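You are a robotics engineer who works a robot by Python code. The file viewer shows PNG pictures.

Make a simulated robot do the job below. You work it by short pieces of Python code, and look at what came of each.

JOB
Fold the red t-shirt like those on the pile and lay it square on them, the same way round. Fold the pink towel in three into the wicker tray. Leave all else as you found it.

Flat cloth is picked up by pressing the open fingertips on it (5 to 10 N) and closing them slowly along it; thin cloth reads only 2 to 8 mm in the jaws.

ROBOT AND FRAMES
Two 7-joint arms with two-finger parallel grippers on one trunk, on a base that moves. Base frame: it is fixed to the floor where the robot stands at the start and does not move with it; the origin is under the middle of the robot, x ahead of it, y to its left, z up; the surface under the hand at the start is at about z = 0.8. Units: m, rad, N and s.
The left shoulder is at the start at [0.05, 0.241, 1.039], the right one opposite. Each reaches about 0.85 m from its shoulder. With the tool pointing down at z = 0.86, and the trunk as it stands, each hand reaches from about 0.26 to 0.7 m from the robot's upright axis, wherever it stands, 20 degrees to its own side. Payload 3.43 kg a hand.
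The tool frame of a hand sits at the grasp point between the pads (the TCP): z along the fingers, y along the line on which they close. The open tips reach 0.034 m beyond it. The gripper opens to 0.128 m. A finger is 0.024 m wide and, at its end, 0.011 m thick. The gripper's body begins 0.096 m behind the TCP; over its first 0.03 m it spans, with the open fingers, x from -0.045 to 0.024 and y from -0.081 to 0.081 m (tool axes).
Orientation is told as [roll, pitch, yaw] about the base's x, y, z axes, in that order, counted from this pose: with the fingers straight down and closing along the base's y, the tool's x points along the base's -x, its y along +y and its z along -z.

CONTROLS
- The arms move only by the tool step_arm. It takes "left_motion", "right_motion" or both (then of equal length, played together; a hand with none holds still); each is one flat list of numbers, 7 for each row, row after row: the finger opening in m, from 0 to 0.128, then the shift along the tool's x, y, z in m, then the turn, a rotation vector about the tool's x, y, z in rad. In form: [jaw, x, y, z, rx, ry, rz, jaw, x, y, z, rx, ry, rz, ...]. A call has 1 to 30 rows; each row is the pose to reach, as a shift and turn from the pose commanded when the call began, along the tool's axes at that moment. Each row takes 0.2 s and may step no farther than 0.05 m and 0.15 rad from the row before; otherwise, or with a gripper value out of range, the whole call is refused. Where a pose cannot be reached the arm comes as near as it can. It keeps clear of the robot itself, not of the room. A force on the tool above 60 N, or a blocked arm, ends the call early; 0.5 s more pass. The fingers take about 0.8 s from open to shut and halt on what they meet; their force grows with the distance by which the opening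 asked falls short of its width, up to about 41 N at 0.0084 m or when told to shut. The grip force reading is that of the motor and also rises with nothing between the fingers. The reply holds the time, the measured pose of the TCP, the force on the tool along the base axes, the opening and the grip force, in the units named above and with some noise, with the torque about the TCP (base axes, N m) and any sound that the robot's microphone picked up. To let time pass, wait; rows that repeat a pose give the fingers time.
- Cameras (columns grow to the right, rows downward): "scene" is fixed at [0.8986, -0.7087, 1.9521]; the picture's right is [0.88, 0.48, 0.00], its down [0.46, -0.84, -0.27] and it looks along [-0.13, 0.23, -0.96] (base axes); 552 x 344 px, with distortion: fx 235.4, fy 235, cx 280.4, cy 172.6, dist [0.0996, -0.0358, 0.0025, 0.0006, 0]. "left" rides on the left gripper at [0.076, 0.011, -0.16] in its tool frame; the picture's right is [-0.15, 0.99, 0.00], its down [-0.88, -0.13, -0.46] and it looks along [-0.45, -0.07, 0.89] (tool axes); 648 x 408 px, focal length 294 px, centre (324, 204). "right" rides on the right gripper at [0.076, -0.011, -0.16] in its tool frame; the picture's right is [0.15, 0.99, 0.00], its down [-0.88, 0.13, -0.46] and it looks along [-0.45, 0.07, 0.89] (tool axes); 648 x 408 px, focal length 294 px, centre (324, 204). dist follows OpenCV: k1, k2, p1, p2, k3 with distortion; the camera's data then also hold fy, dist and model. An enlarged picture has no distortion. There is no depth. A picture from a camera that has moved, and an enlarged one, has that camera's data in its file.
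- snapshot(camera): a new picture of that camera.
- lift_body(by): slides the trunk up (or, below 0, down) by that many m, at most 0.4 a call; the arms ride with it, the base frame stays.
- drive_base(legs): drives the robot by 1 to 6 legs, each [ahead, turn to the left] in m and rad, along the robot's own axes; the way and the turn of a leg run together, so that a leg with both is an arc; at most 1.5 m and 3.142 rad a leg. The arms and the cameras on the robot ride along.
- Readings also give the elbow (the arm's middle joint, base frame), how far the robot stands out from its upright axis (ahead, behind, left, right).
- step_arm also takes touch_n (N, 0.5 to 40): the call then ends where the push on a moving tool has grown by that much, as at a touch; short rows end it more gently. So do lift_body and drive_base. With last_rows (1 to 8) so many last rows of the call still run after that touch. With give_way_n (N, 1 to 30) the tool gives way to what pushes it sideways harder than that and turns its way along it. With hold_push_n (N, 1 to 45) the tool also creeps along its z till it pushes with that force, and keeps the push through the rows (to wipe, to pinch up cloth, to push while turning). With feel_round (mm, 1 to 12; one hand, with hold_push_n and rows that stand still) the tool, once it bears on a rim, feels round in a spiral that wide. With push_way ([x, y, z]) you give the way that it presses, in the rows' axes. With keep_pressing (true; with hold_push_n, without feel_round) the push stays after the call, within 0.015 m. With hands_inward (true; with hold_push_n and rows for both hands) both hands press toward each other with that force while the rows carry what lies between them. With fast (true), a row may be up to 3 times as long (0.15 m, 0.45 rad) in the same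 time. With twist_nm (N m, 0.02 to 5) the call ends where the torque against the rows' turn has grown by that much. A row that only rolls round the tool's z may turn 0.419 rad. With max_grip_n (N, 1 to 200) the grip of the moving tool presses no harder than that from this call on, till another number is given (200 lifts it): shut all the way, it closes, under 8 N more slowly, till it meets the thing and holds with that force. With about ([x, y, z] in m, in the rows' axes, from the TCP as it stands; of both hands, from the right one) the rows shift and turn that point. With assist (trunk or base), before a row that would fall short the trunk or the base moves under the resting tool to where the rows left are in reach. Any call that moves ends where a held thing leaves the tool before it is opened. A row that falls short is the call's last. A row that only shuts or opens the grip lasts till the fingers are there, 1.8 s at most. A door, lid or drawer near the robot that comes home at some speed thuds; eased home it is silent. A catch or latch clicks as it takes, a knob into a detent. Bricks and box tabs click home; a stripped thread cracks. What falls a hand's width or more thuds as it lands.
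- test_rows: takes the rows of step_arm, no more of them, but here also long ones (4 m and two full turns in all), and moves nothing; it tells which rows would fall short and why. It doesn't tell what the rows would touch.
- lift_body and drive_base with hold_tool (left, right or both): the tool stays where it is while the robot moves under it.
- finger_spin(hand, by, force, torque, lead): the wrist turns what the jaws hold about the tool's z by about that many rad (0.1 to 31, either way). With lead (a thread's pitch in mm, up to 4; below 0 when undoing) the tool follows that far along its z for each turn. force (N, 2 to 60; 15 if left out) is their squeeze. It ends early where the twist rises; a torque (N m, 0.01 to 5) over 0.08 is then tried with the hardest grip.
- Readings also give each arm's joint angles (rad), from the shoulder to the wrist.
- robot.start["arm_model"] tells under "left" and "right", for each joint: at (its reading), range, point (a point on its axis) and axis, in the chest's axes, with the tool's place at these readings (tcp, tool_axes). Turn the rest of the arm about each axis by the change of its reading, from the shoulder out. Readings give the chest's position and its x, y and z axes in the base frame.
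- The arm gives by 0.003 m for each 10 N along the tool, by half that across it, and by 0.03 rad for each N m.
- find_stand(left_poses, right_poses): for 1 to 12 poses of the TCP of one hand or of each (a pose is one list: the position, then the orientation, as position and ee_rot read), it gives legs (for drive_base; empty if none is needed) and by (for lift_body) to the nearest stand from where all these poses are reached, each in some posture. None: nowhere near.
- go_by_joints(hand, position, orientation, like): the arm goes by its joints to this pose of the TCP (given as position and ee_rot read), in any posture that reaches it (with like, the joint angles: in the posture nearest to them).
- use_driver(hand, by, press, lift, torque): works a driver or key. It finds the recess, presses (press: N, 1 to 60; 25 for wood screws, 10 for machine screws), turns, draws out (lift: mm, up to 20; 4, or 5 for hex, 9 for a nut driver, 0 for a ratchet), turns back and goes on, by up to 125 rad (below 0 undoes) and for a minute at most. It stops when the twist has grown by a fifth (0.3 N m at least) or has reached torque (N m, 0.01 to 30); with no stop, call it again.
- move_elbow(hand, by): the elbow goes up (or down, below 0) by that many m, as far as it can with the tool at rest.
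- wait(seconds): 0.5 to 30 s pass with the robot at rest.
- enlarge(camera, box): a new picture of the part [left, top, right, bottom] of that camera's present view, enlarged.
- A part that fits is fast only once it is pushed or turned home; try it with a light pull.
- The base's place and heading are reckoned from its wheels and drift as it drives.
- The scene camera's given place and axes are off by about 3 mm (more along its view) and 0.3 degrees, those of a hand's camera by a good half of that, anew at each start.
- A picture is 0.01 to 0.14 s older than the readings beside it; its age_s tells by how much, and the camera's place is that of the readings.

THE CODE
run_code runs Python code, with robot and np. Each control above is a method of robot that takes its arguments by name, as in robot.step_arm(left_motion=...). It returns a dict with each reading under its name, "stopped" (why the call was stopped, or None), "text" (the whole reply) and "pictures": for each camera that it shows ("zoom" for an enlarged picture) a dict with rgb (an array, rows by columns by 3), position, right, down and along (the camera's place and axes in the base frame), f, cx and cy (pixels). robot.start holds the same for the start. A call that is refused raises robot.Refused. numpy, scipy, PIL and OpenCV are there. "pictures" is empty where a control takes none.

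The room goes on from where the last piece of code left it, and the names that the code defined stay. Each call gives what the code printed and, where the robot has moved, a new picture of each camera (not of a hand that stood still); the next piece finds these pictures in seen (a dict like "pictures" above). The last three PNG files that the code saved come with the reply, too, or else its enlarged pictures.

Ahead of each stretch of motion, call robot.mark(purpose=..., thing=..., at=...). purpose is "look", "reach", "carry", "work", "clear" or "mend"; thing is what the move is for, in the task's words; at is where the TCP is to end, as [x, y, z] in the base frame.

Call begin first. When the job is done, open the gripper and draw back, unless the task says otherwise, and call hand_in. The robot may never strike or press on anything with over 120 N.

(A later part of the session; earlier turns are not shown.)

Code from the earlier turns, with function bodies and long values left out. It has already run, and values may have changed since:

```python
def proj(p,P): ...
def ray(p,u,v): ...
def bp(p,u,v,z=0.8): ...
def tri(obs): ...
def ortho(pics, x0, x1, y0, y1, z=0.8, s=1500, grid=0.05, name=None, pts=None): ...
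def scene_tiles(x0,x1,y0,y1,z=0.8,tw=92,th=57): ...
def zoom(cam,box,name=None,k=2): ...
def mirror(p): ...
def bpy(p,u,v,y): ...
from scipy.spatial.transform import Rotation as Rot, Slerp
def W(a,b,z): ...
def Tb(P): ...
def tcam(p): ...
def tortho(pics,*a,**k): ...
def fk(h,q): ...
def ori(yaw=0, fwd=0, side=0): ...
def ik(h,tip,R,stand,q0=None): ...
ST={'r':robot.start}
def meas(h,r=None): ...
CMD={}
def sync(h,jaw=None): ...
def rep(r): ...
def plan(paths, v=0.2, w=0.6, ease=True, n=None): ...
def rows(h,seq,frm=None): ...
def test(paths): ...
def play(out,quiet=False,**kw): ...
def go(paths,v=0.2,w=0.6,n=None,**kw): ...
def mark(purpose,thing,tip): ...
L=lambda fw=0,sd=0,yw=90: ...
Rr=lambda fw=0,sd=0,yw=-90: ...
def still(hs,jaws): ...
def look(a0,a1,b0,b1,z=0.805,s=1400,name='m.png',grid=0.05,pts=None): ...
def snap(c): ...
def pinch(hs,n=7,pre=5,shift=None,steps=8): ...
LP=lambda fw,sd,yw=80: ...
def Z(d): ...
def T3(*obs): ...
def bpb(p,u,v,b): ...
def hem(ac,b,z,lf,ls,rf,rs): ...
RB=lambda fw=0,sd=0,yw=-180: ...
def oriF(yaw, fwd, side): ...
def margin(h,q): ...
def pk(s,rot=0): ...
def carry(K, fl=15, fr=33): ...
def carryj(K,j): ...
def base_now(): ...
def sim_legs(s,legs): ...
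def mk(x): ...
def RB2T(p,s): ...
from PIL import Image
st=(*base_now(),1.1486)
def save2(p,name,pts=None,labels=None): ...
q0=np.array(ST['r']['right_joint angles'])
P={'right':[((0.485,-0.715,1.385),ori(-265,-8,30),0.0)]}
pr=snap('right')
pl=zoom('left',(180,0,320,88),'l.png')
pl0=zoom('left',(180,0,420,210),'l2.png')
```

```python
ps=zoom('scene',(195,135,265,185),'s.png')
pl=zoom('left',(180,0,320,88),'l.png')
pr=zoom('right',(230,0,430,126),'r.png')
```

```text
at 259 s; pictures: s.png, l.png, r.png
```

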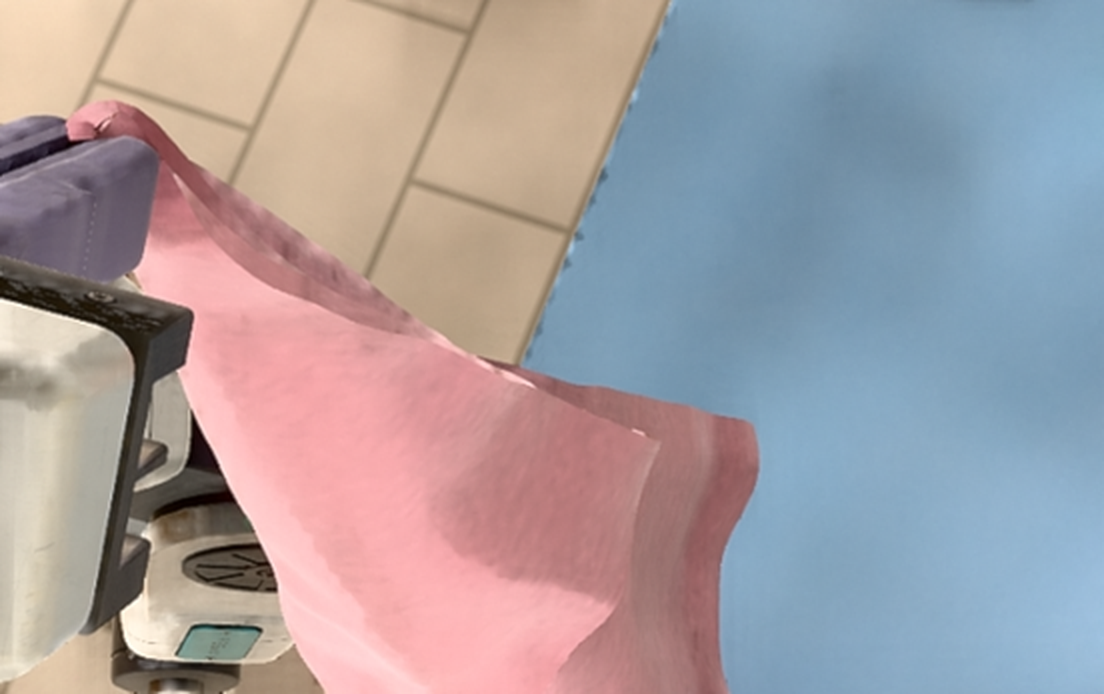

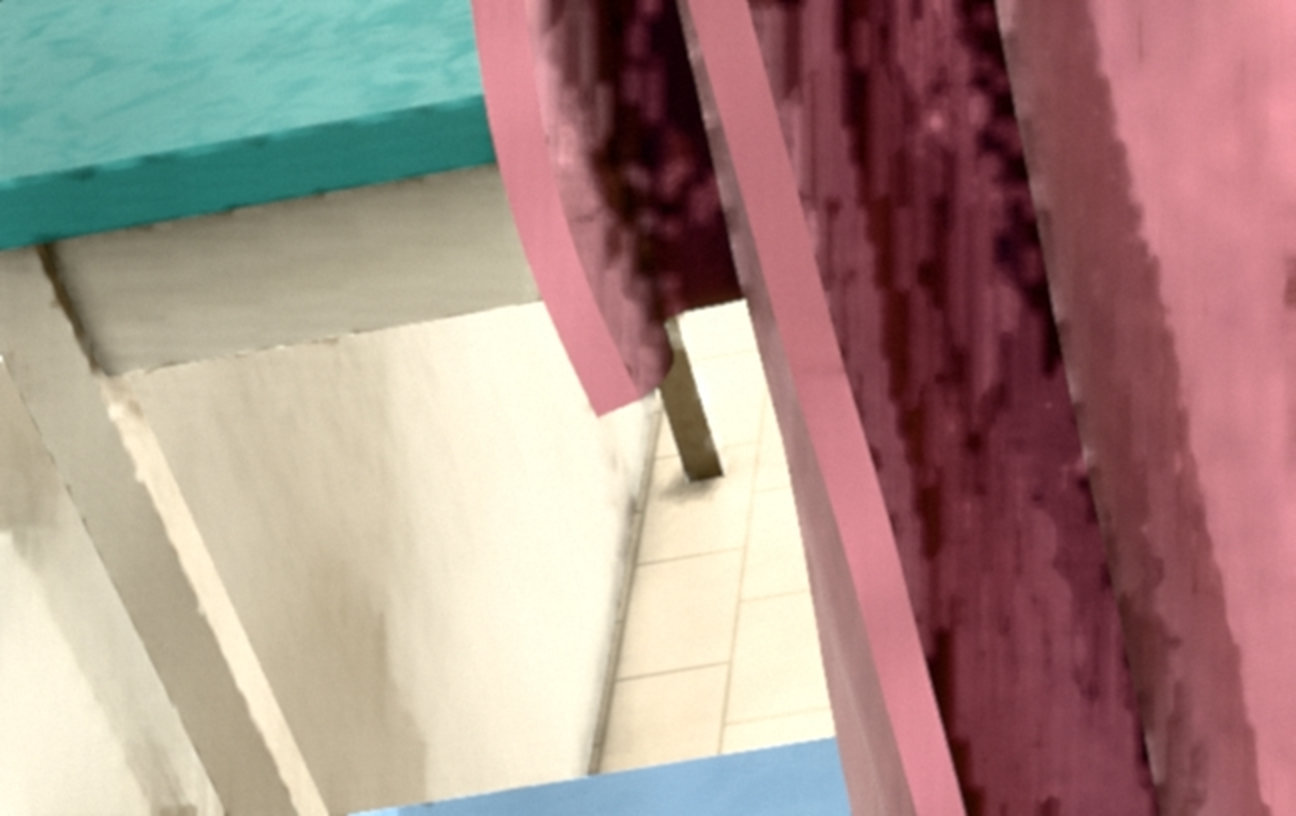

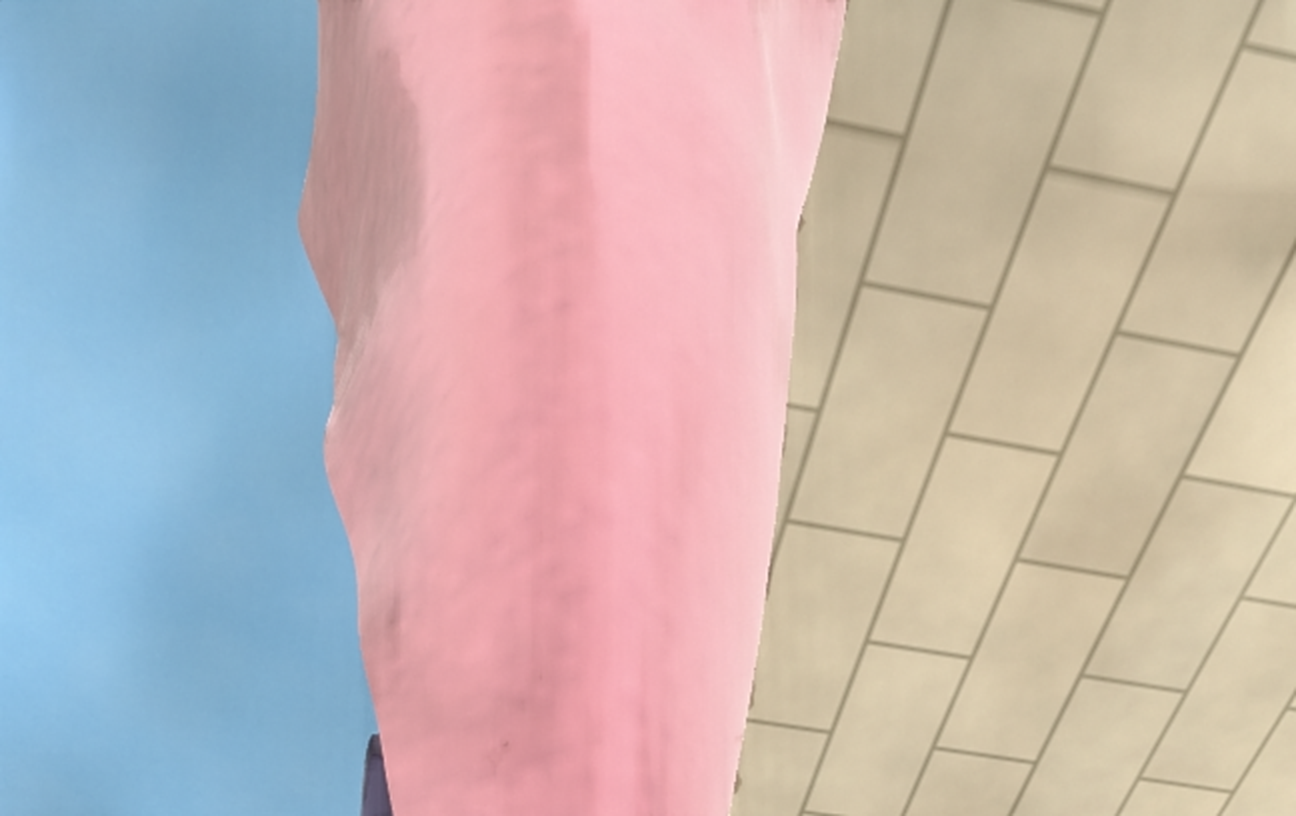

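```python
print('C',T3((pl,600,415),(ps,659,441)))
C=T3((pl,600,415),(ps,659,441))[0]
print(np.linalg.norm(C-meas('right')[0]))
# edge A-C above C, and D-flap edge, assuming the same b
for q in [(600,415),(645,398),(500,170),(545,150),(478,0),(530,0),(745,300),(780,300),(830,300),(690,0),(750,0),(670,320)]:
    print(q,[np.round(bpb(pl,*q,b),3) for b in (C[1],C[1]-0.03)])
# long edge from C in the scene picture, intersect with left-cam rays
for q in [(640,500),(632,570),(615,610),(560,665)]:
    print(q,[Tb(bp(ps,q[0]/2,q[1]/2,z)).round(3) for z in (C[2],C[2]-0.015)])
print('D',T3((pl0,655,757),(ps,755,430)))
```

```text
C (array([ 0.532, -0.663,  1.109]), [array([ 18.3, -10.1]), array([8.3, 0.3])])
0.2817164846796063
(600, 415) [array([ 0.536, -0.663,  1.108]), array([ 0.544, -0.693,  1.096])]
(645, 398) [array([ 0.531, -0.663,  1.109]), array([ 0.538, -0.693,  1.097])]
(500, 170) [array([ 0.538, -0.663,  1.132]), array([ 0.546, -0.693,  1.122])]
(545, 150) [array([ 0.533, -0.663,  1.133]), array([ 0.54 , -0.693,  1.123])]
(478, 0) [array([ 0.535, -0.663,  1.146]), array([ 0.542, -0.693,  1.138])]
(530, 0) [array([ 0.53 , -0.663,  1.145]), array([ 0.537, -0.693,  1.137])]
(745, 300) [array([ 0.518, -0.663,  1.116]), array([ 0.524, -0.693,  1.105])]
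(780, 300) [array([ 0.514, -0.663,  1.116]), array([ 0.52 , -0.693,  1.105])]
(830, 300) [array([ 0.509, -0.663,  1.115]), array([ 0.514, -0.693,  1.104])]
(690, 0) [array([ 0.515, -0.663,  1.143]), array([ 0.52 , -0.693,  1.134])]
(750, 0) [array([ 0.509, -0.663,  1.142]), array([ 0.514, -0.693,  1.134])]
(670, 320) [array([ 0.526, -0.663,  1.116]), array([ 0.532, -0.693,  1.105])]
(640, 500) [array([ 0.529, -0.681,  1.109]), array([ 0.525, -0.678,  1.094])]
(632, 570) [array([ 0.534, -0.7  ,  1.109]), array([ 0.53 , -0.697,  1.094])]
(615, 610) [array([ 0.534, -0.712,  1.109]), array([ 0.53 , -0.709,  1.094])]
(560, 665) [array([ 0.525, -0.73 ,  1.109]), array([ 0.521, -0.728,  1.094])]
D (array([ 0.511, -0.61 ,  0.935]), [array([ 4. , -2.2]), array([ 4.8, -0.2])])
at 259 s; pictures: none, as the robot has not moved
```

```python
RG=ori(90,0,-80)
P={'left':[((0.52,-0.56,1.12),ori(90,0,-76),0.034),((0.539,-0.632,1.127),RG,0.028)]}
test(P)
mark('reach','pink towel',(0.533,-0.690,1.117))
r=go(P,v=0.15)
pl=zoom('left',(230,60,430,186),'l.png')
ps=zoom('scene',(195,135,265,185),'s.png')
```

```text
every row is in reach
t 260.6 stopped: None
  left tip [ 0.539 -0.633  1.127] z [ 0.    -0.985 -0.175] F [2.4 0.4 3.5] jaw 0.0289 grip 0.0 q [ 1.31  0.49 -1.06  1.37 -0.62  1.27 -1.17]
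  right tip [ 0.487 -0.716  1.382] z [-0.119  0.496 -0.86 ] F [ 0.8  1.2 -1.8] jaw 0.0027 grip 40.6 q [ 2.7   0.52 -1.82  1.03 -0.44  1.88  2.8 ]
  base [0.2347, -0.7113, 0.562] chest z 1.1486
at 262 s; pictures: scene, left, l.png, s.png
```

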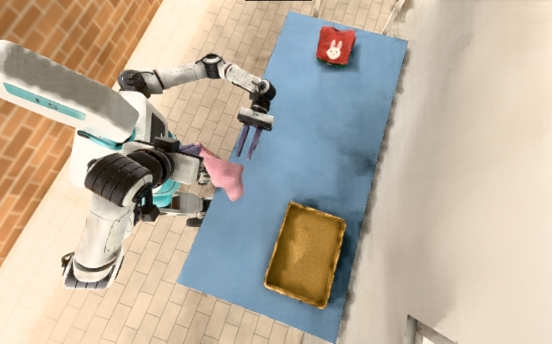

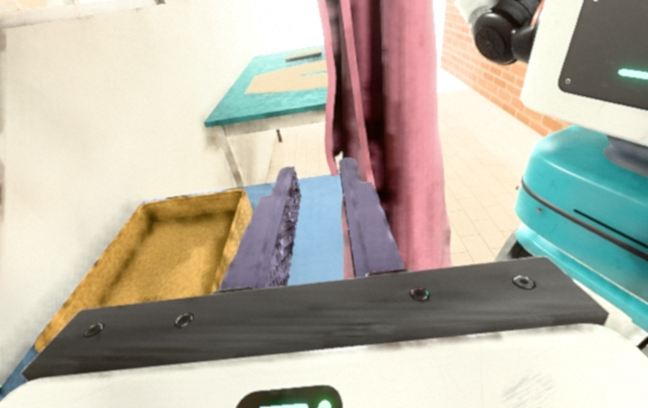

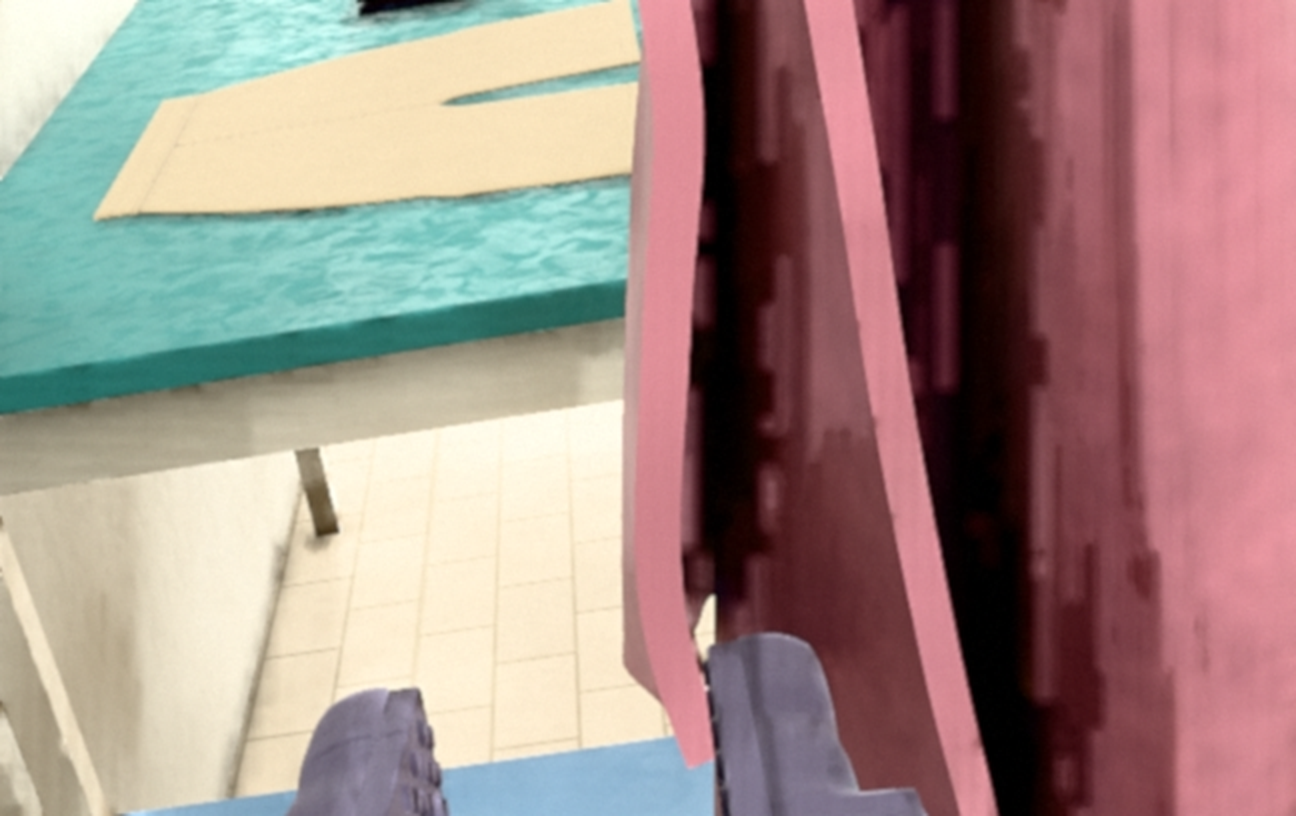

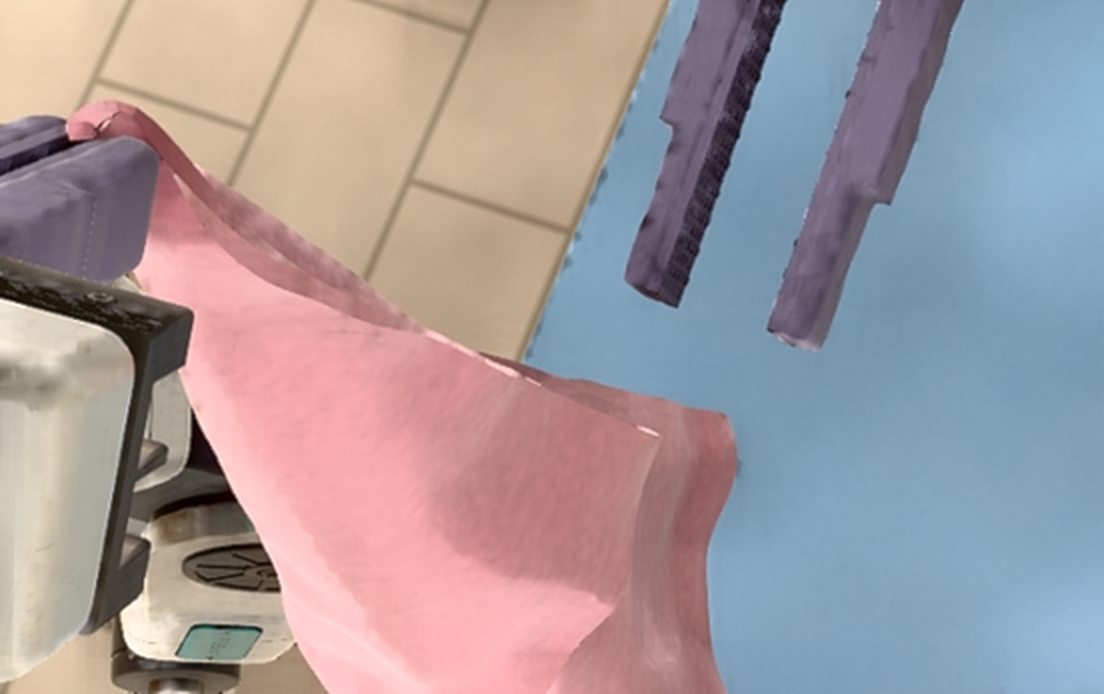

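```python
print('C',T3((pl,690,767),(ps,659,435)))
for q in [(690,767),(712,760),(645,660),(695,650),(637,550),(687,550),(640,400),(692,400),(925,660),(955,660),(890,500),(920,500)]:
    print(q,np.round(bpb(pl,*q,-0.664),4))
print('near finger inner tip',np.round(bpb(pl,710,650,-0.631),4),'far',np.round(bpb(pl,418,690,-0.631),4))
```

```text
C (array([ 0.529, -0.662,  1.106]), [array([11.9, -5.2]), array([6.1, 1.2])])
(690, 767) [ 0.533 -0.664  1.103]
(712, 760) [ 0.53  -0.664  1.104]
(645, 660) [ 0.536 -0.664  1.12 ]
(695, 650) [ 0.53  -0.664  1.12 ]
(637, 550) [ 0.535 -0.664  1.135]
(687, 550) [ 0.529 -0.664  1.134]
(640, 400) [ 0.532 -0.664  1.153]
(692, 400) [ 0.526 -0.664  1.152]
(925, 660) [ 0.502 -0.664  1.114]
(955, 660) [ 0.498 -0.664  1.114]
(890, 500) [ 0.505 -0.664  1.136]
(920, 500) [ 0.501 -0.664  1.136]
near finger inner tip [ 0.528 -0.631  1.138] far [ 0.559 -0.631  1.138]
at 262 s; pictures: none, as the robot has not moved
```

```python
mark('reach','pink towel',(0.531,-0.690,1.115))
t0=CMD['left'][0]
seq=[((0.535,-0.644,1.123),0.028),((0.533,-0.657,1.121),0.028),((0.533,-0.670,1.118),0.028),((0.533,-0.682,1.116),0.028),((0.533,-0.690,1.115),0.028),((0.532,-0.690,1.115),0.018),((0.530,-0.690,1.115),0.008),((0.530,-0.690,1.115),0.0),((0.530,-0.690,1.115),0.0)]
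r=play({'left':[(np.array(t),RG,j) for t,j in seq]})
pl=zoom('left',(230,90,430,216),'l.png')
ps=zoom('scene',(195,135,265,185),'s.png')
```

```text
t 263.4 stopped: None
  left tip [ 0.53  -0.691  1.115] z [-0.002 -0.984 -0.176] F [ 3.9 -1.   4.2] jaw 0.0027 grip 41.2 q [ 1.28  0.44 -1.09  1.49 -0.68  1.12 -1.12]
  right tip [ 0.487 -0.716  1.382] z [-0.119  0.496 -0.86 ] F [ 0.9  1.2 -1.8] jaw 0.0027 grip 41.3 q [ 2.7   0.52 -1.82  1.03 -0.44  1.89  2.8 ]
  base [0.2347, -0.7113, 0.562] chest z 1.1486
at 265 s; pictures: scene, left, l.png, s.png
```

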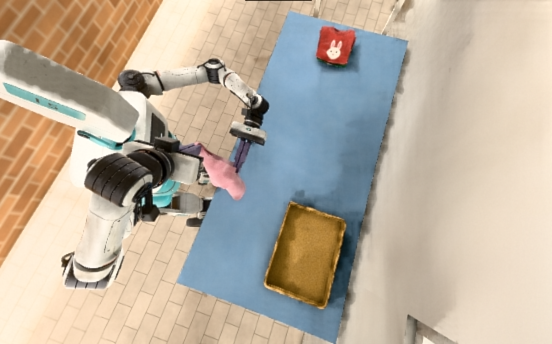

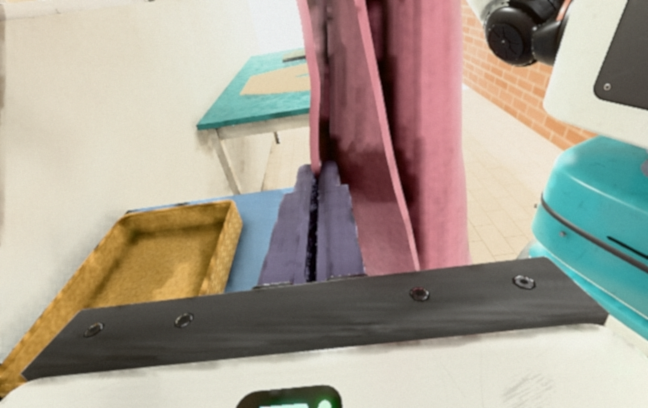

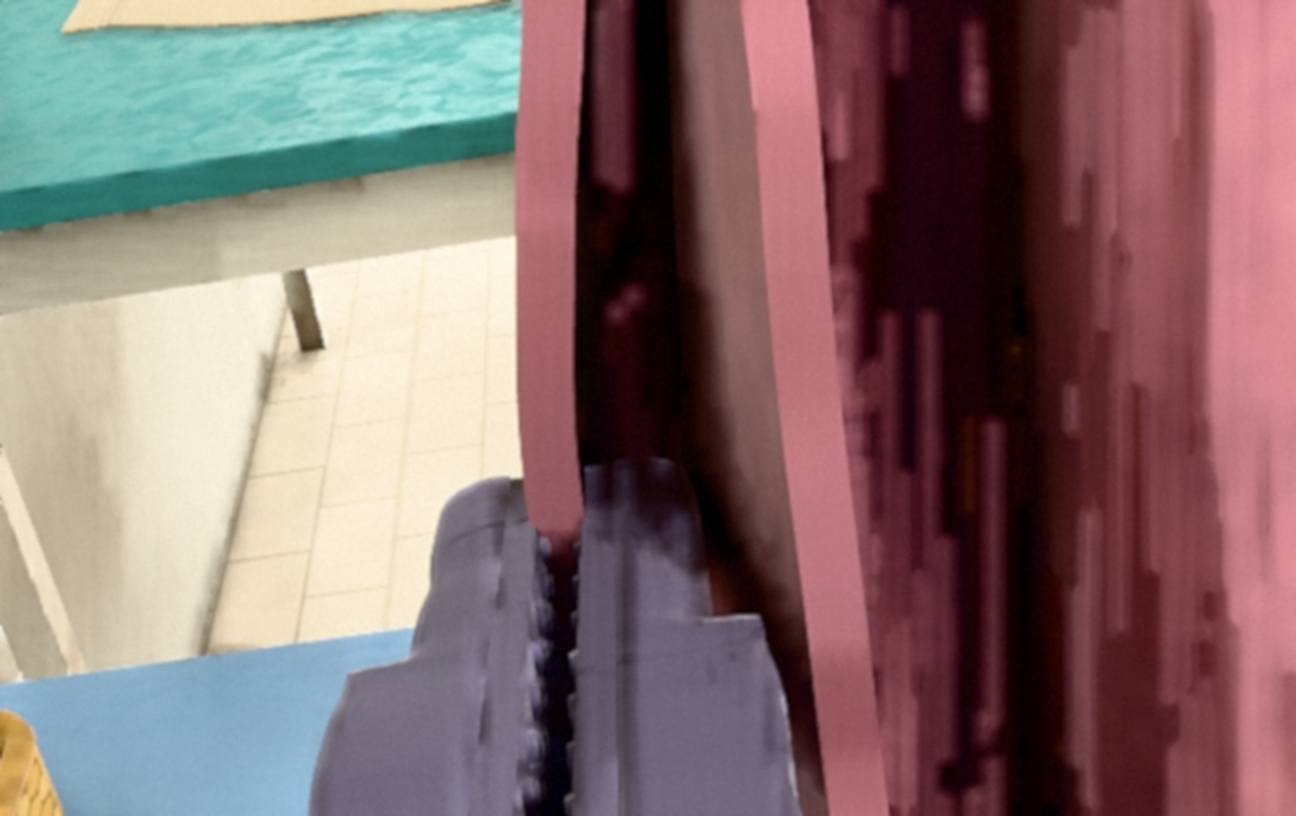

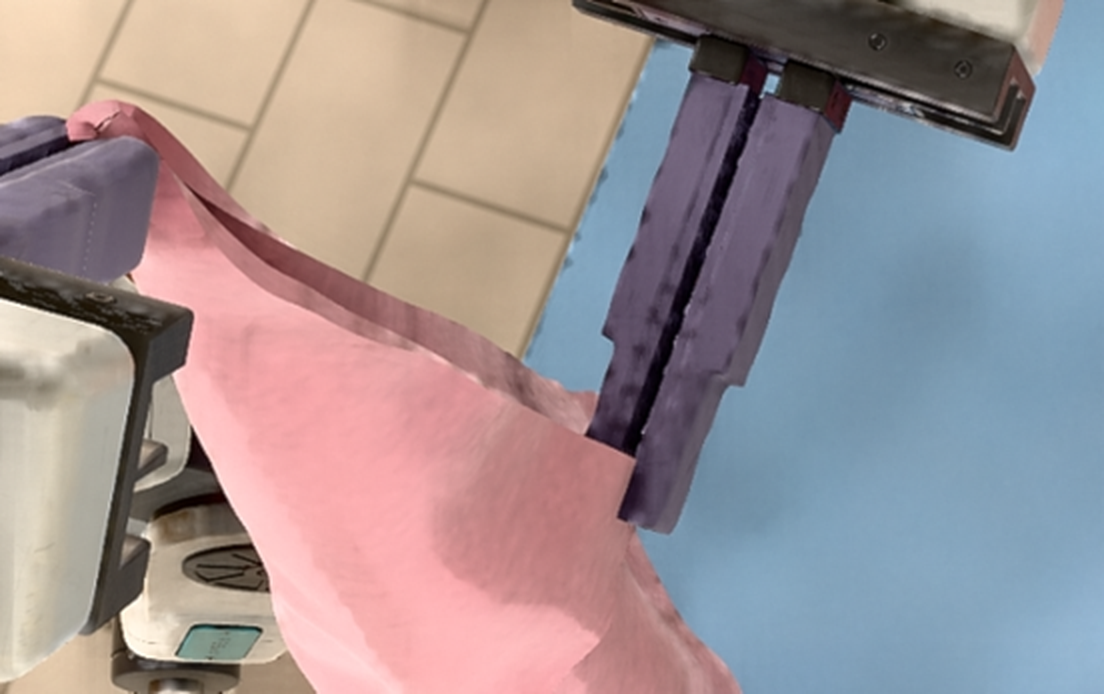

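```python
S0=base_now(); print(S0)
def RO(yaw,fwd=0,side=0,hd=22.0): return Z(hd)@ori(yaw,fwd,side)
def RP(x,y,z,s=None): return RB2T((x,y,z),s or base_now())
HW=0.1325
tl0,tr0=CMD['left'][0].copy(),CMD['right'][0].copy()
tl1,tr1=RP(0.31,HW,1.35),RP(0.31,-HW,1.35)
PL=[];PR=[]
d0=tl0-tr0; d1=tl1-tr1
from scipy.spatial.transform import Slerp
sl=Slerp([0,1],Rot.from_matrix([CMD['left'][1],RO(90,15,-8)]))
for s in (0.2,0.4,0.6,0.8,1.0):
    tr=tr0+(tr1-tr0)*s; tr[2]=1.382-0.032*s**2
    d=d0/np.linalg.norm(d0)*(1-s)+d1/np.linalg.norm(d1)*s; d=d/np.linalg.norm(d)*(0.265-0.02*np.sin(np.pi*s))
    yw=-265+(152)*s
    Rr_=ori(yw,-8+(14+8)*s,30-14*s)
    PL.append((tr+d,sl([s]).as_matrix()[0],0.0)); PR.append((tr,Rr_,0.0))
    print(np.round(tr+d,3),np.round(tr,3))
PR[-1]=(tr1,RO(-135,15,8),0.0)
test({'left':PL,'right':PR})
S1=(*sim_legs(S0,[(0.095,0)]),1.1486); print(S1)
for nm,x,z,fl,fr in (('hang',0.29,1.32,15,15),('mid',0.50,1.12,20,10),('far',0.635,0.98,25,20),('back',0.47,0.825,50,0),('near',0.305,0.803,0,0),('end',0.62,0.825,0,0),('end',0.62,0.825,-10,-10)):
    ql,el=ik('left',RP(x,HW,z,S1[:3]),RO(90,fl,0),S1,np.array([1.9,0.5,-1.6,1.6,-1.2,1.7,-0.8])); qr,er=ik('right',RP(x,-HW,z,S1[:3]),RO(-135 if nm not in('near','end') else -90,fr,0),S1,np.array([2.2,0.6,-1.9,2.2,-1.1,1.2,0.8]))
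    print(nm,round(el,4),ql.round(2),round(er,4),qr.round(2))
```

```text
(np.float64(0.10503033340106148), np.float64(-0.741620124501528), np.float64(22.000228086352266))
[ 0.494 -0.643  1.141] [ 0.476 -0.722  1.381]
[ 0.45  -0.585  1.178] [ 0.468 -0.728  1.377]
[ 0.405 -0.535  1.238] [ 0.459 -0.735  1.37 ]
[ 0.369 -0.51   1.302] [ 0.451 -0.742  1.362]
[ 0.343 -0.503  1.35 ] [ 0.442 -0.748  1.35 ]
every row is in reach
(np.float64(0.19311265791492738), np.float64(-0.7060321474835235), np.float64(22.000228086352266), 1.1486)
hang 0.0 [ 2.86  0.49 -1.71  1.48 -0.67  1.98 -0.45] 0.0001 [ 2.86  0.49 -1.71  1.48 -0.67  1.98  0.34]
mid 0.0 [ 2.12  0.57 -1.56  1.68 -1.39  1.67 -0.45] 0.0 [ 2.29  0.47 -1.85  1.47 -1.09  1.61  0.15]
far 0.0 [ 1.83  0.46 -1.73  1.42 -1.69  1.32 -0.59] 0.0001 [ 2.02  0.36 -2.04  1.29 -1.35  1.19  0.08]
back 0.0003 [ 1.64  0.52 -2.27  2.31 -2.83  1.46  0.59] 0.0 [ 1.85  0.47 -2.13  1.68 -1.34  1.13  0.3 ]
near 0.0001 [ 1.51  0.71 -1.81  2.29 -1.79  1.4   0.04] 0.0 [ 1.92  0.55 -2.23  2.29 -1.65  1.02  0.1 ]
end 0.0001 [ 1.56  0.17 -1.79  0.75 -1.42  1.41 -1.01] 0.0002 [ 1.62  0.15 -1.98  0.75 -1.24  1.34 -1.02]
end 0.0115 [ 1.49 -0.11 -1.76  0.14 -1.36  1.59 -1.33] 0.0114 [ 1.51 -0.11 -1.96  0.14 -1.17  1.58 -1.33]
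at 267 s; pictures: scene
```

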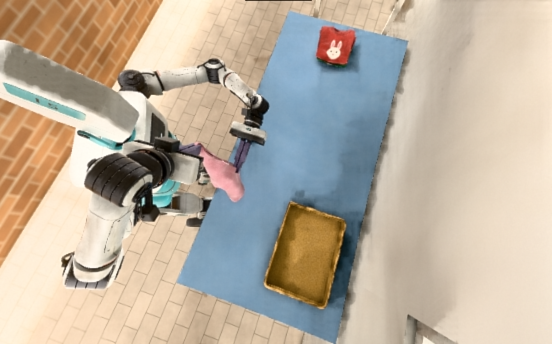

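```python
mark('carry','pink towel',tl1)
r=go({'left':PL,'right':PR},v=0.15,w=0.6)
pr=snap('right'); Image.fromarray(pr['rgb']).resize((1296,816)).save('r.png')
pl=snap('left'); Image.fromarray(pl['rgb']).resize((1296,816)).save('l.png')
ps=zoom('scene',(130,90,290,200),'s.png')
```

```text
t 272.2 stopped: None
  left tip [ 0.343 -0.502  1.35 ] z [ 0.29  -0.03  -0.957] F [ 0.4 -1.9 -1.9] jaw 0.0027 grip 41.3 q [ 2.76  0.52 -1.58  1.35 -0.73  2.01 -0.48]
  right tip [ 0.444 -0.748  1.348] z [ 0.18   0.221 -0.959] F [-1.3  0.9  0.3] jaw 0.0027 grip 40.8 q [ 2.74  0.52 -1.57  1.34 -0.73  2.02  0.32]
  base [0.2347, -0.7113, 0.562] chest z 1.1487
at 274 s; pictures: scene, right, left, r.png, l.png, s.png
```

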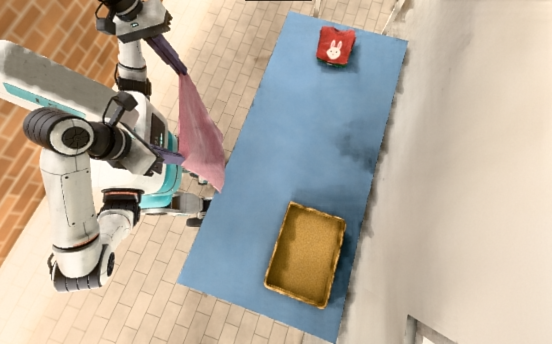

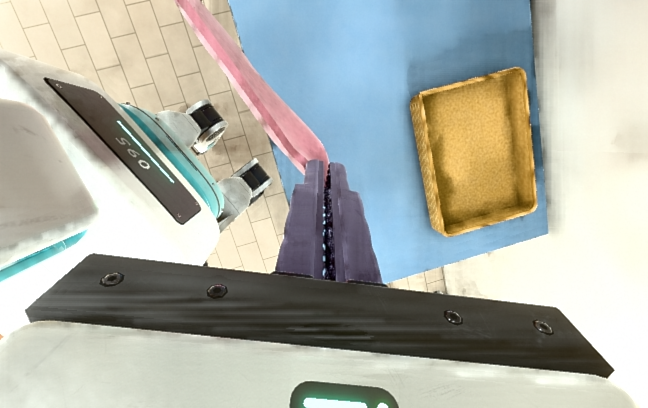

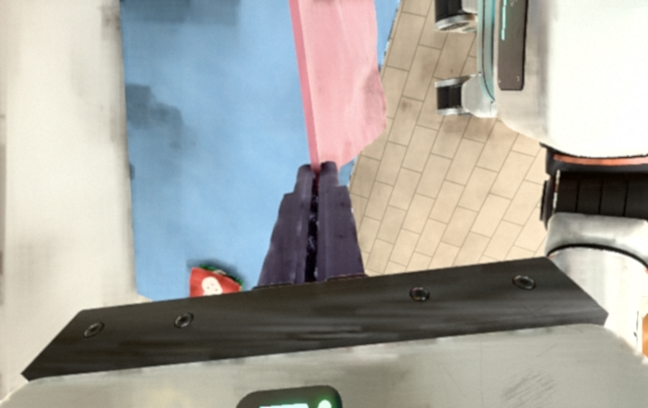

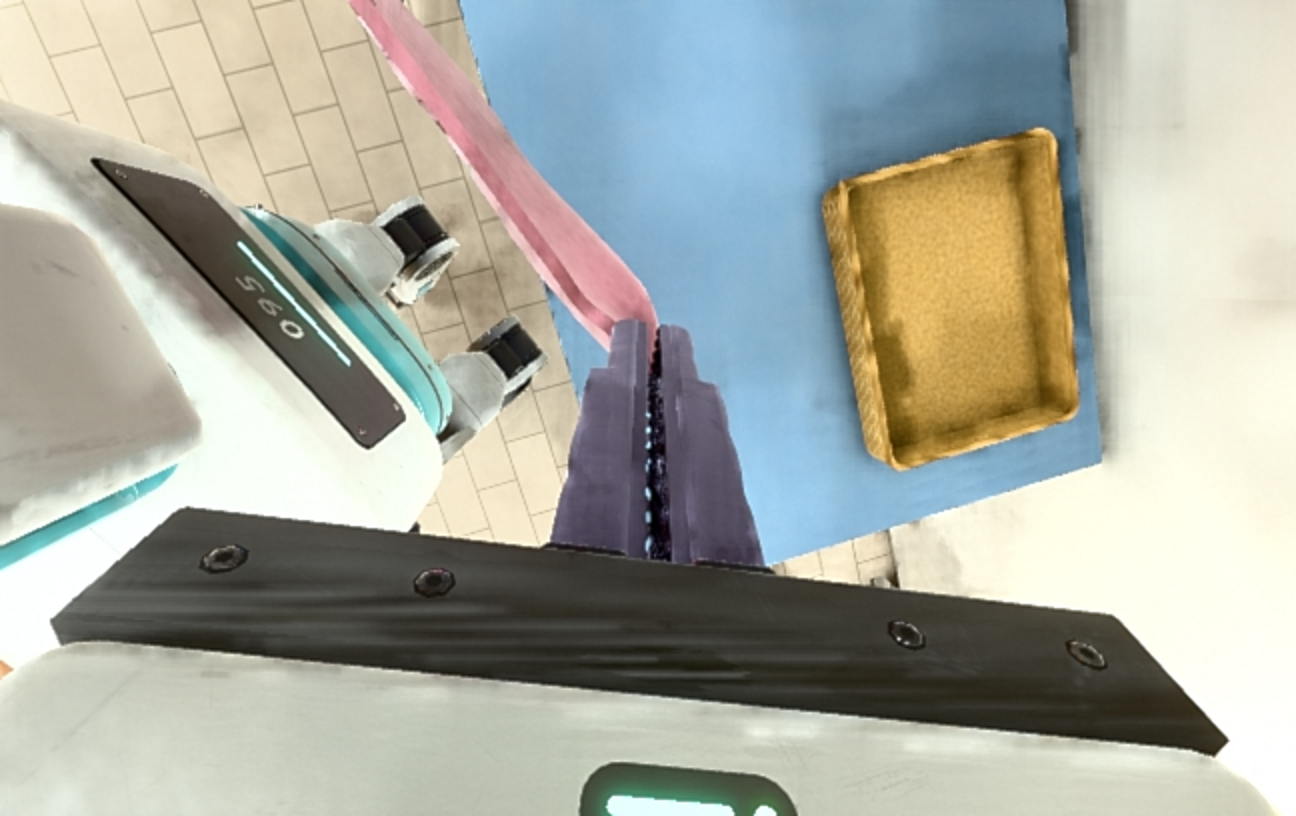

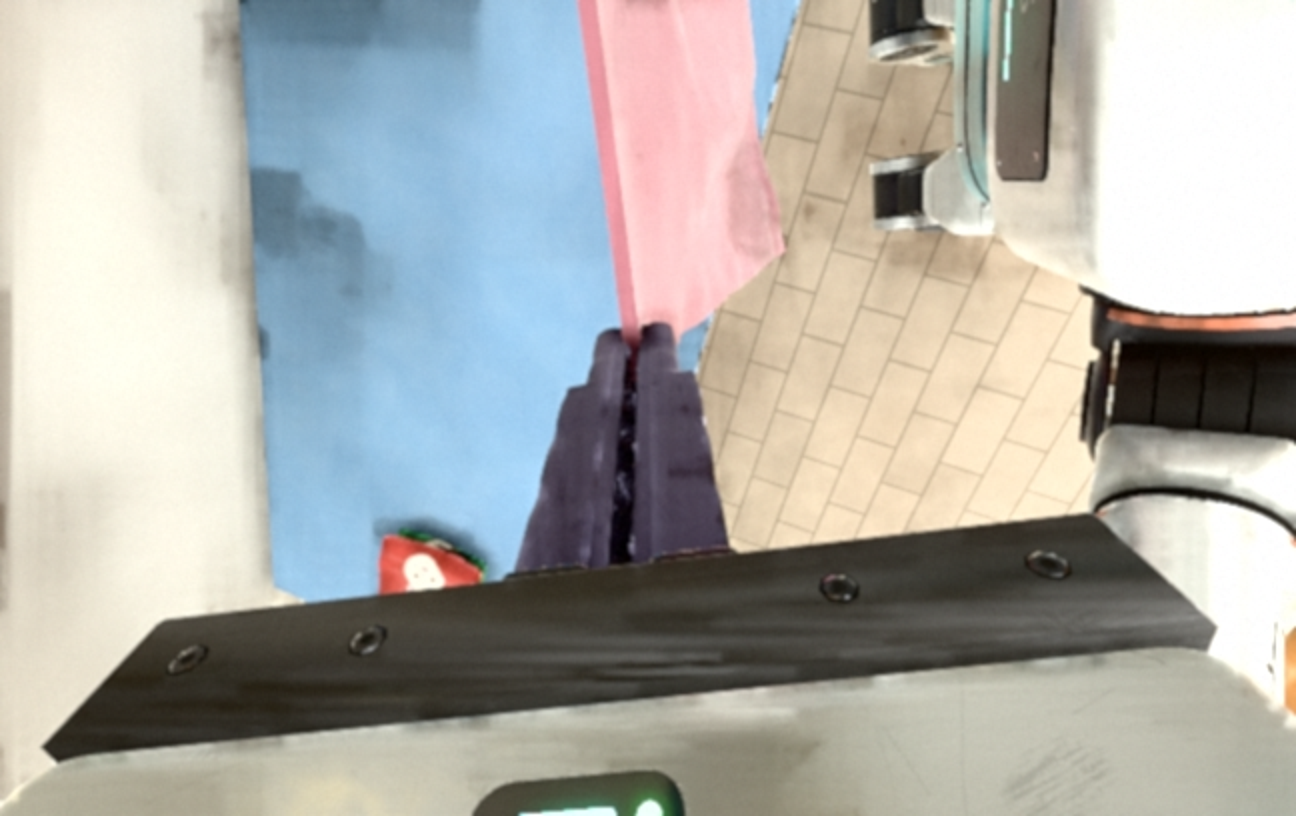

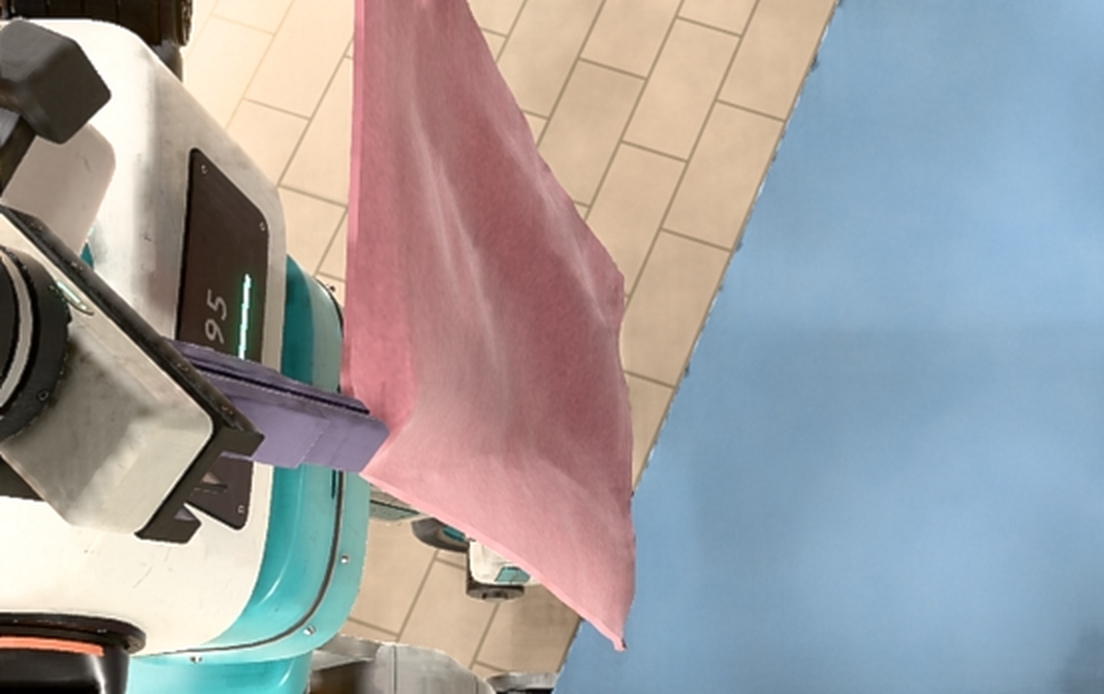

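```python
ps=zoom('scene',(130,90,290,200),'s.png'); pl=snap('left'); Image.fromarray(pl['rgb']).resize((1296,816)).save('l.png')
s=base_now()
def T2R(p,s=None):
    s=s or base_now(); return Z(-s[2])@(np.array(p,float)-[s[0],s[1],0])
for q in [(368,480),(364,560),(352,615),(300,685),(340,300)]:
    print(q,[(Tb(bp(ps,q[0]/2,q[1]/2,z)).round(3),T2R(Tb(bp(ps,q[0]/2,q[1]/2,z))).round(3)) for z in (0.80,0.88)])
X,e=T3((ps,624,278),(pl,783,250)); print('left bottom',X,T2R(X).round(3),e)
for z in (0.85,0.865,0.88): print(z,T2R(Tb(bp(ps,624/2,648/2,z))).round(3),T2R(Tb(bp(ps,624/2,278/2,z))).round(3))
```

```text
(368, 480) [(array([ 0.176, -0.681,  0.8  ]), array([0.088, 0.03 , 0.8  ])), (array([ 0.216, -0.693,  0.88 ]), array([0.121, 0.003, 0.88 ]))]
(364, 560) [(array([ 0.201, -0.743,  0.8  ]), array([ 0.088, -0.037,  0.8  ])), (array([ 0.24 , -0.751,  0.88 ]), array([ 0.121, -0.059,  0.88 ]))]
(352, 615) [(array([ 0.211, -0.787,  0.8  ]), array([ 0.081, -0.081,  0.8  ])), (array([ 0.249, -0.791,  0.88 ]), array([ 0.115, -0.1  ,  0.88 ]))]
(300, 685) [(array([ 0.196, -0.85 ,  0.8  ]), array([ 0.044, -0.135,  0.8  ])), (array([ 0.235, -0.851,  0.88 ]), array([ 0.08, -0.15,  0.88]))]
(340, 300) [(array([ 0.087, -0.545,  0.8  ]), array([0.057, 0.189, 0.8  ])), (array([ 0.133, -0.567,  0.88 ]), array([0.092, 0.151, 0.88 ]))]
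left bottom [ 0.329 -0.483  0.872] [0.305 0.156 0.872] [array([-3.5,  3.1]), array([-2.6,  2.6])]
0.85 [ 0.307 -0.13   0.85 ] [0.305 0.171 0.85 ]
0.865 [ 0.31  -0.133  0.865] [0.309 0.164 0.865]
0.88 [ 0.314 -0.136  0.88 ] [0.312 0.157 0.88 ]
at 275 s; pictures: s.png, l.png
```

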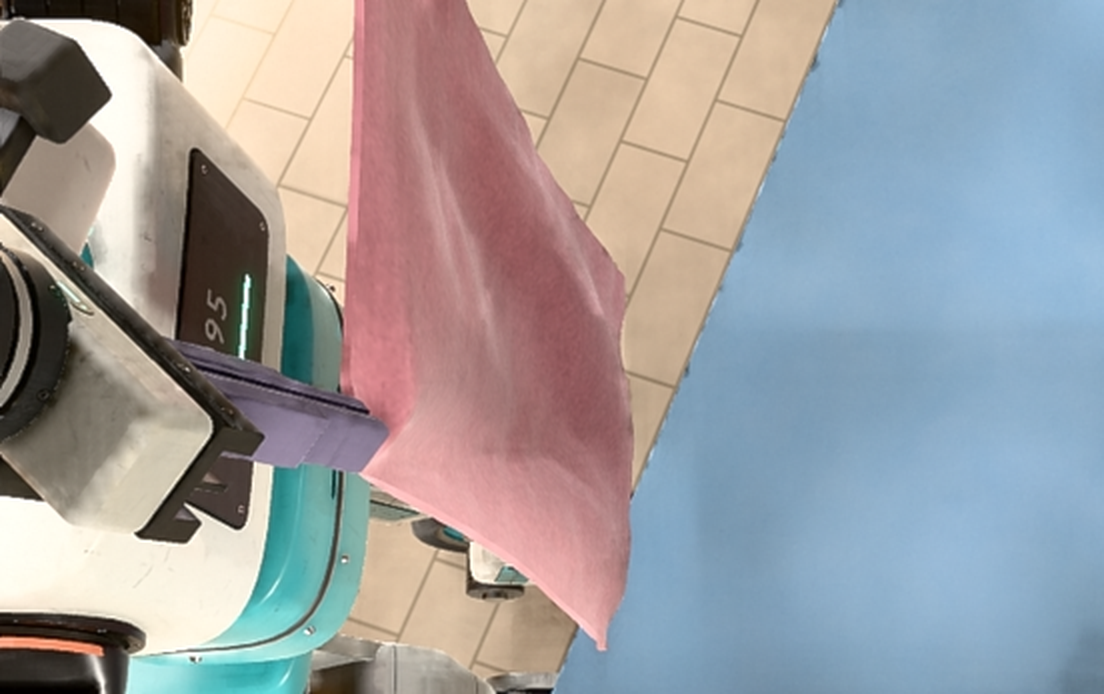

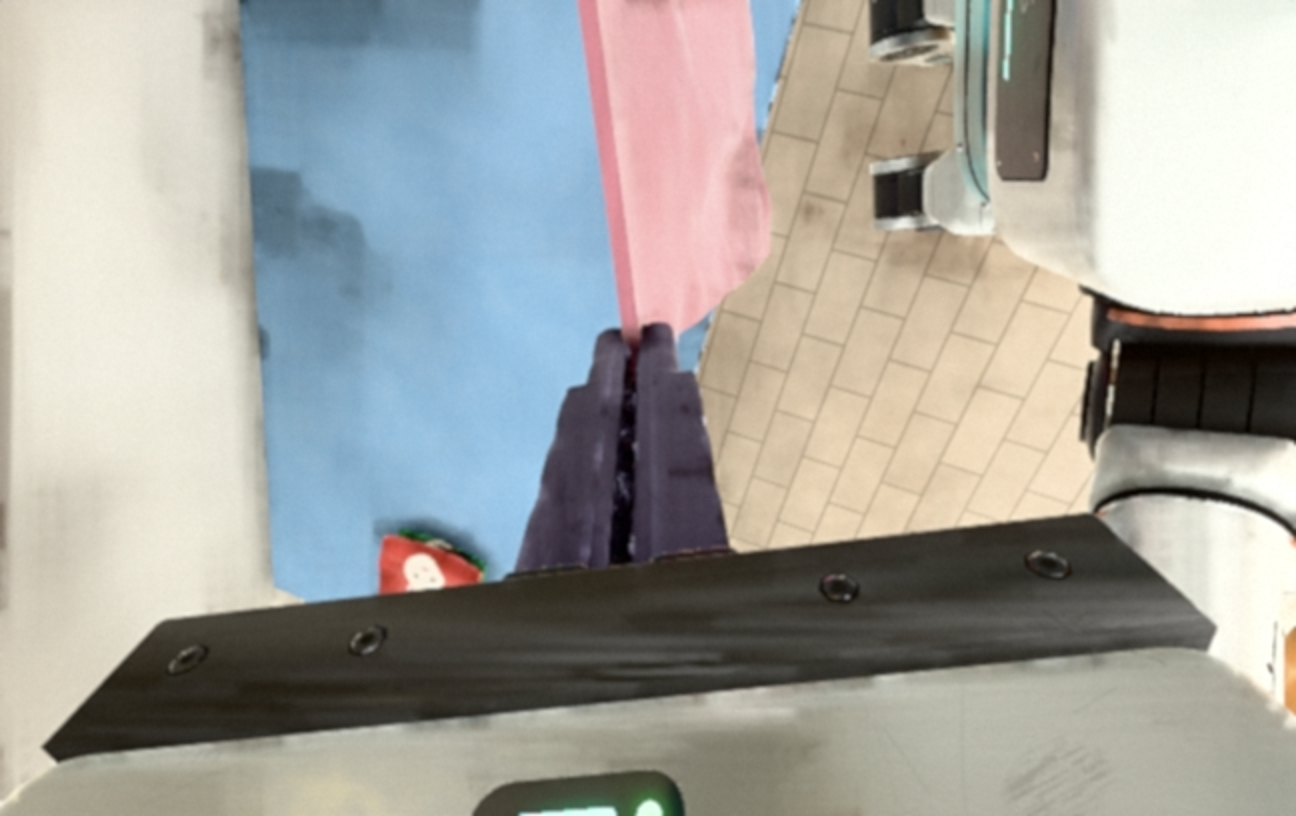

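```python
S1=sim_legs(base_now(),[(0.092,0)])
mark('carry','pink towel',RP(0.31,HW,1.35,S1))
r=robot.drive_base(legs=[[0.092,0.0]]); rep(r); sync('left',0.0); sync('right',0.0); print(base_now())
ps=zoom('scene',(150,80,310,190),'s.png')
for h in ('left','right'): print(T2R(CMD[h][0]))
```

```text
t 277.1 stopped: None
  left tip [ 0.43  -0.468  1.35 ] z [ 0.29  -0.032 -0.956] F [-1.6 -1.2  0.4] jaw 0.0027 grip 41.0 q [ 2.76  0.52 -1.58  1.34 -0.73  2.01 -0.48]
  right tip [ 0.531 -0.714  1.348] z [ 0.185  0.226 -0.956] F [-0.9  0.8 -1.7] jaw 0.0027 grip 41.0 q [ 2.74  0.52 -1.57  1.35 -0.74  2.01  0.32]
  base [0.3117, -0.6583, 0.57] chest z 1.1487
(np.float64(0.190198886451631), np.float64(-0.703093282283766), np.float64(22.45859432245692))
[0.311 0.126 1.35 ]
[ 0.311 -0.14   1.348]
at 278 s; pictures: scene, right, left, s.png
```

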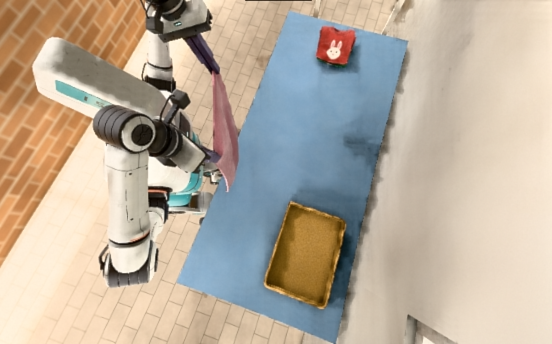

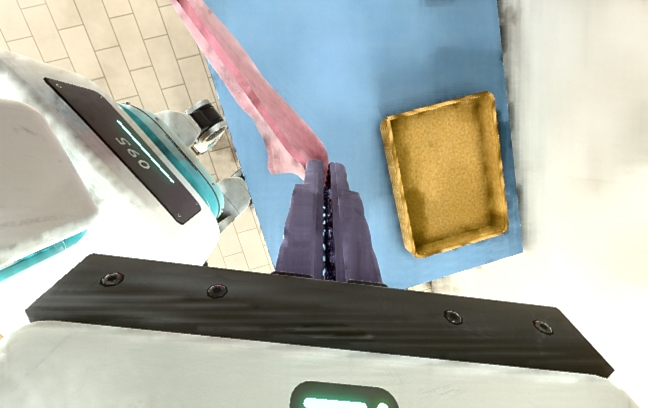

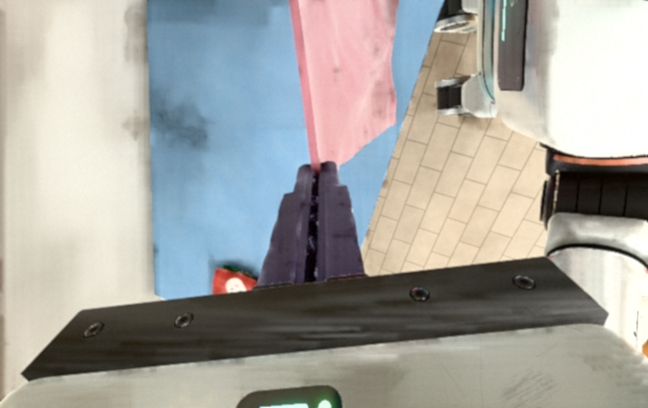

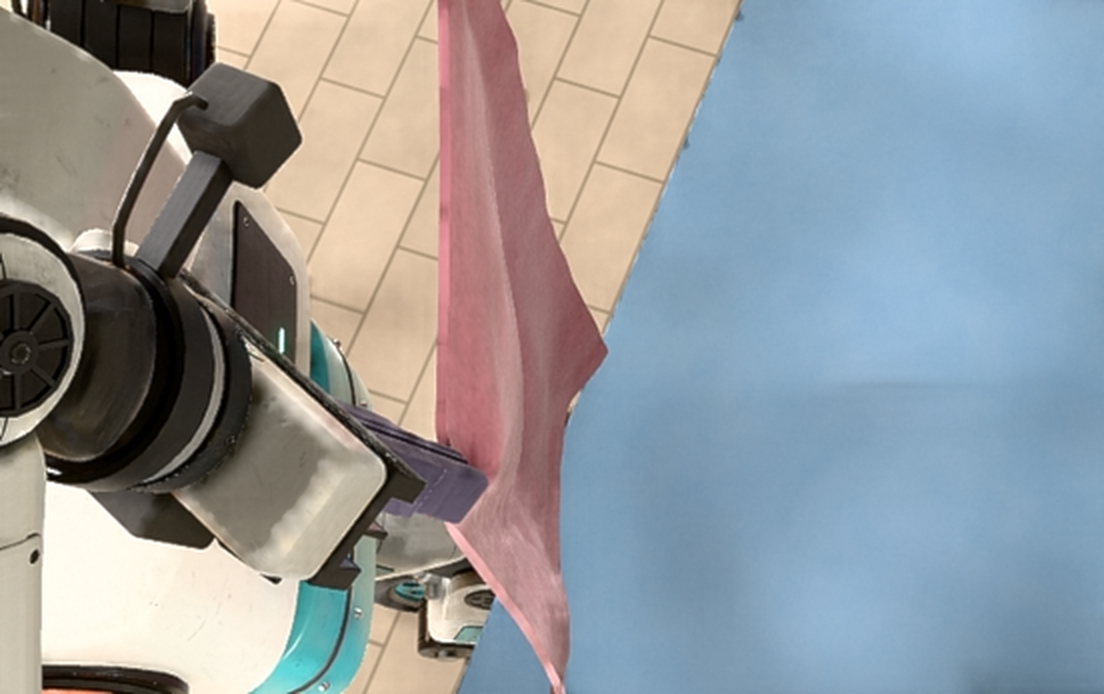

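```python
SF=(0.190,-0.703,22.0)
def FP(x,y,z): return RB2T((x,y,z),SF)
def F2(p): return T2R(p,SF)
print(F2(CMD['left'][0]),F2(CMD['right'][0]))
YL,YR=0.132,-0.133
wp=[(0.300,1.30,15),(0.318,1.275,15),(0.365,1.245,15),(0.42,1.20,17),(0.52,1.10,20),(0.62,1.005,22),(0.665,0.965,24)]
PL=[(FP(x,YL,z),RO(90,f,-8+8*k/6),0.0) for k,(x,z,f) in enumerate(wp)]
PR=[(FP(x,YR,z),RO(-135,f,8-8*k/6),0.0) for k,(x,z,f) in enumerate(wp)]
test({'left':PL,'right':PR})
ps=zoom('scene',(150,80,310,190),'s.png')
```

```text
[0.31  0.128 1.35 ] [ 0.312 -0.138  1.348]
every row is in reach
at 282 s; pictures: scene, s.png
```

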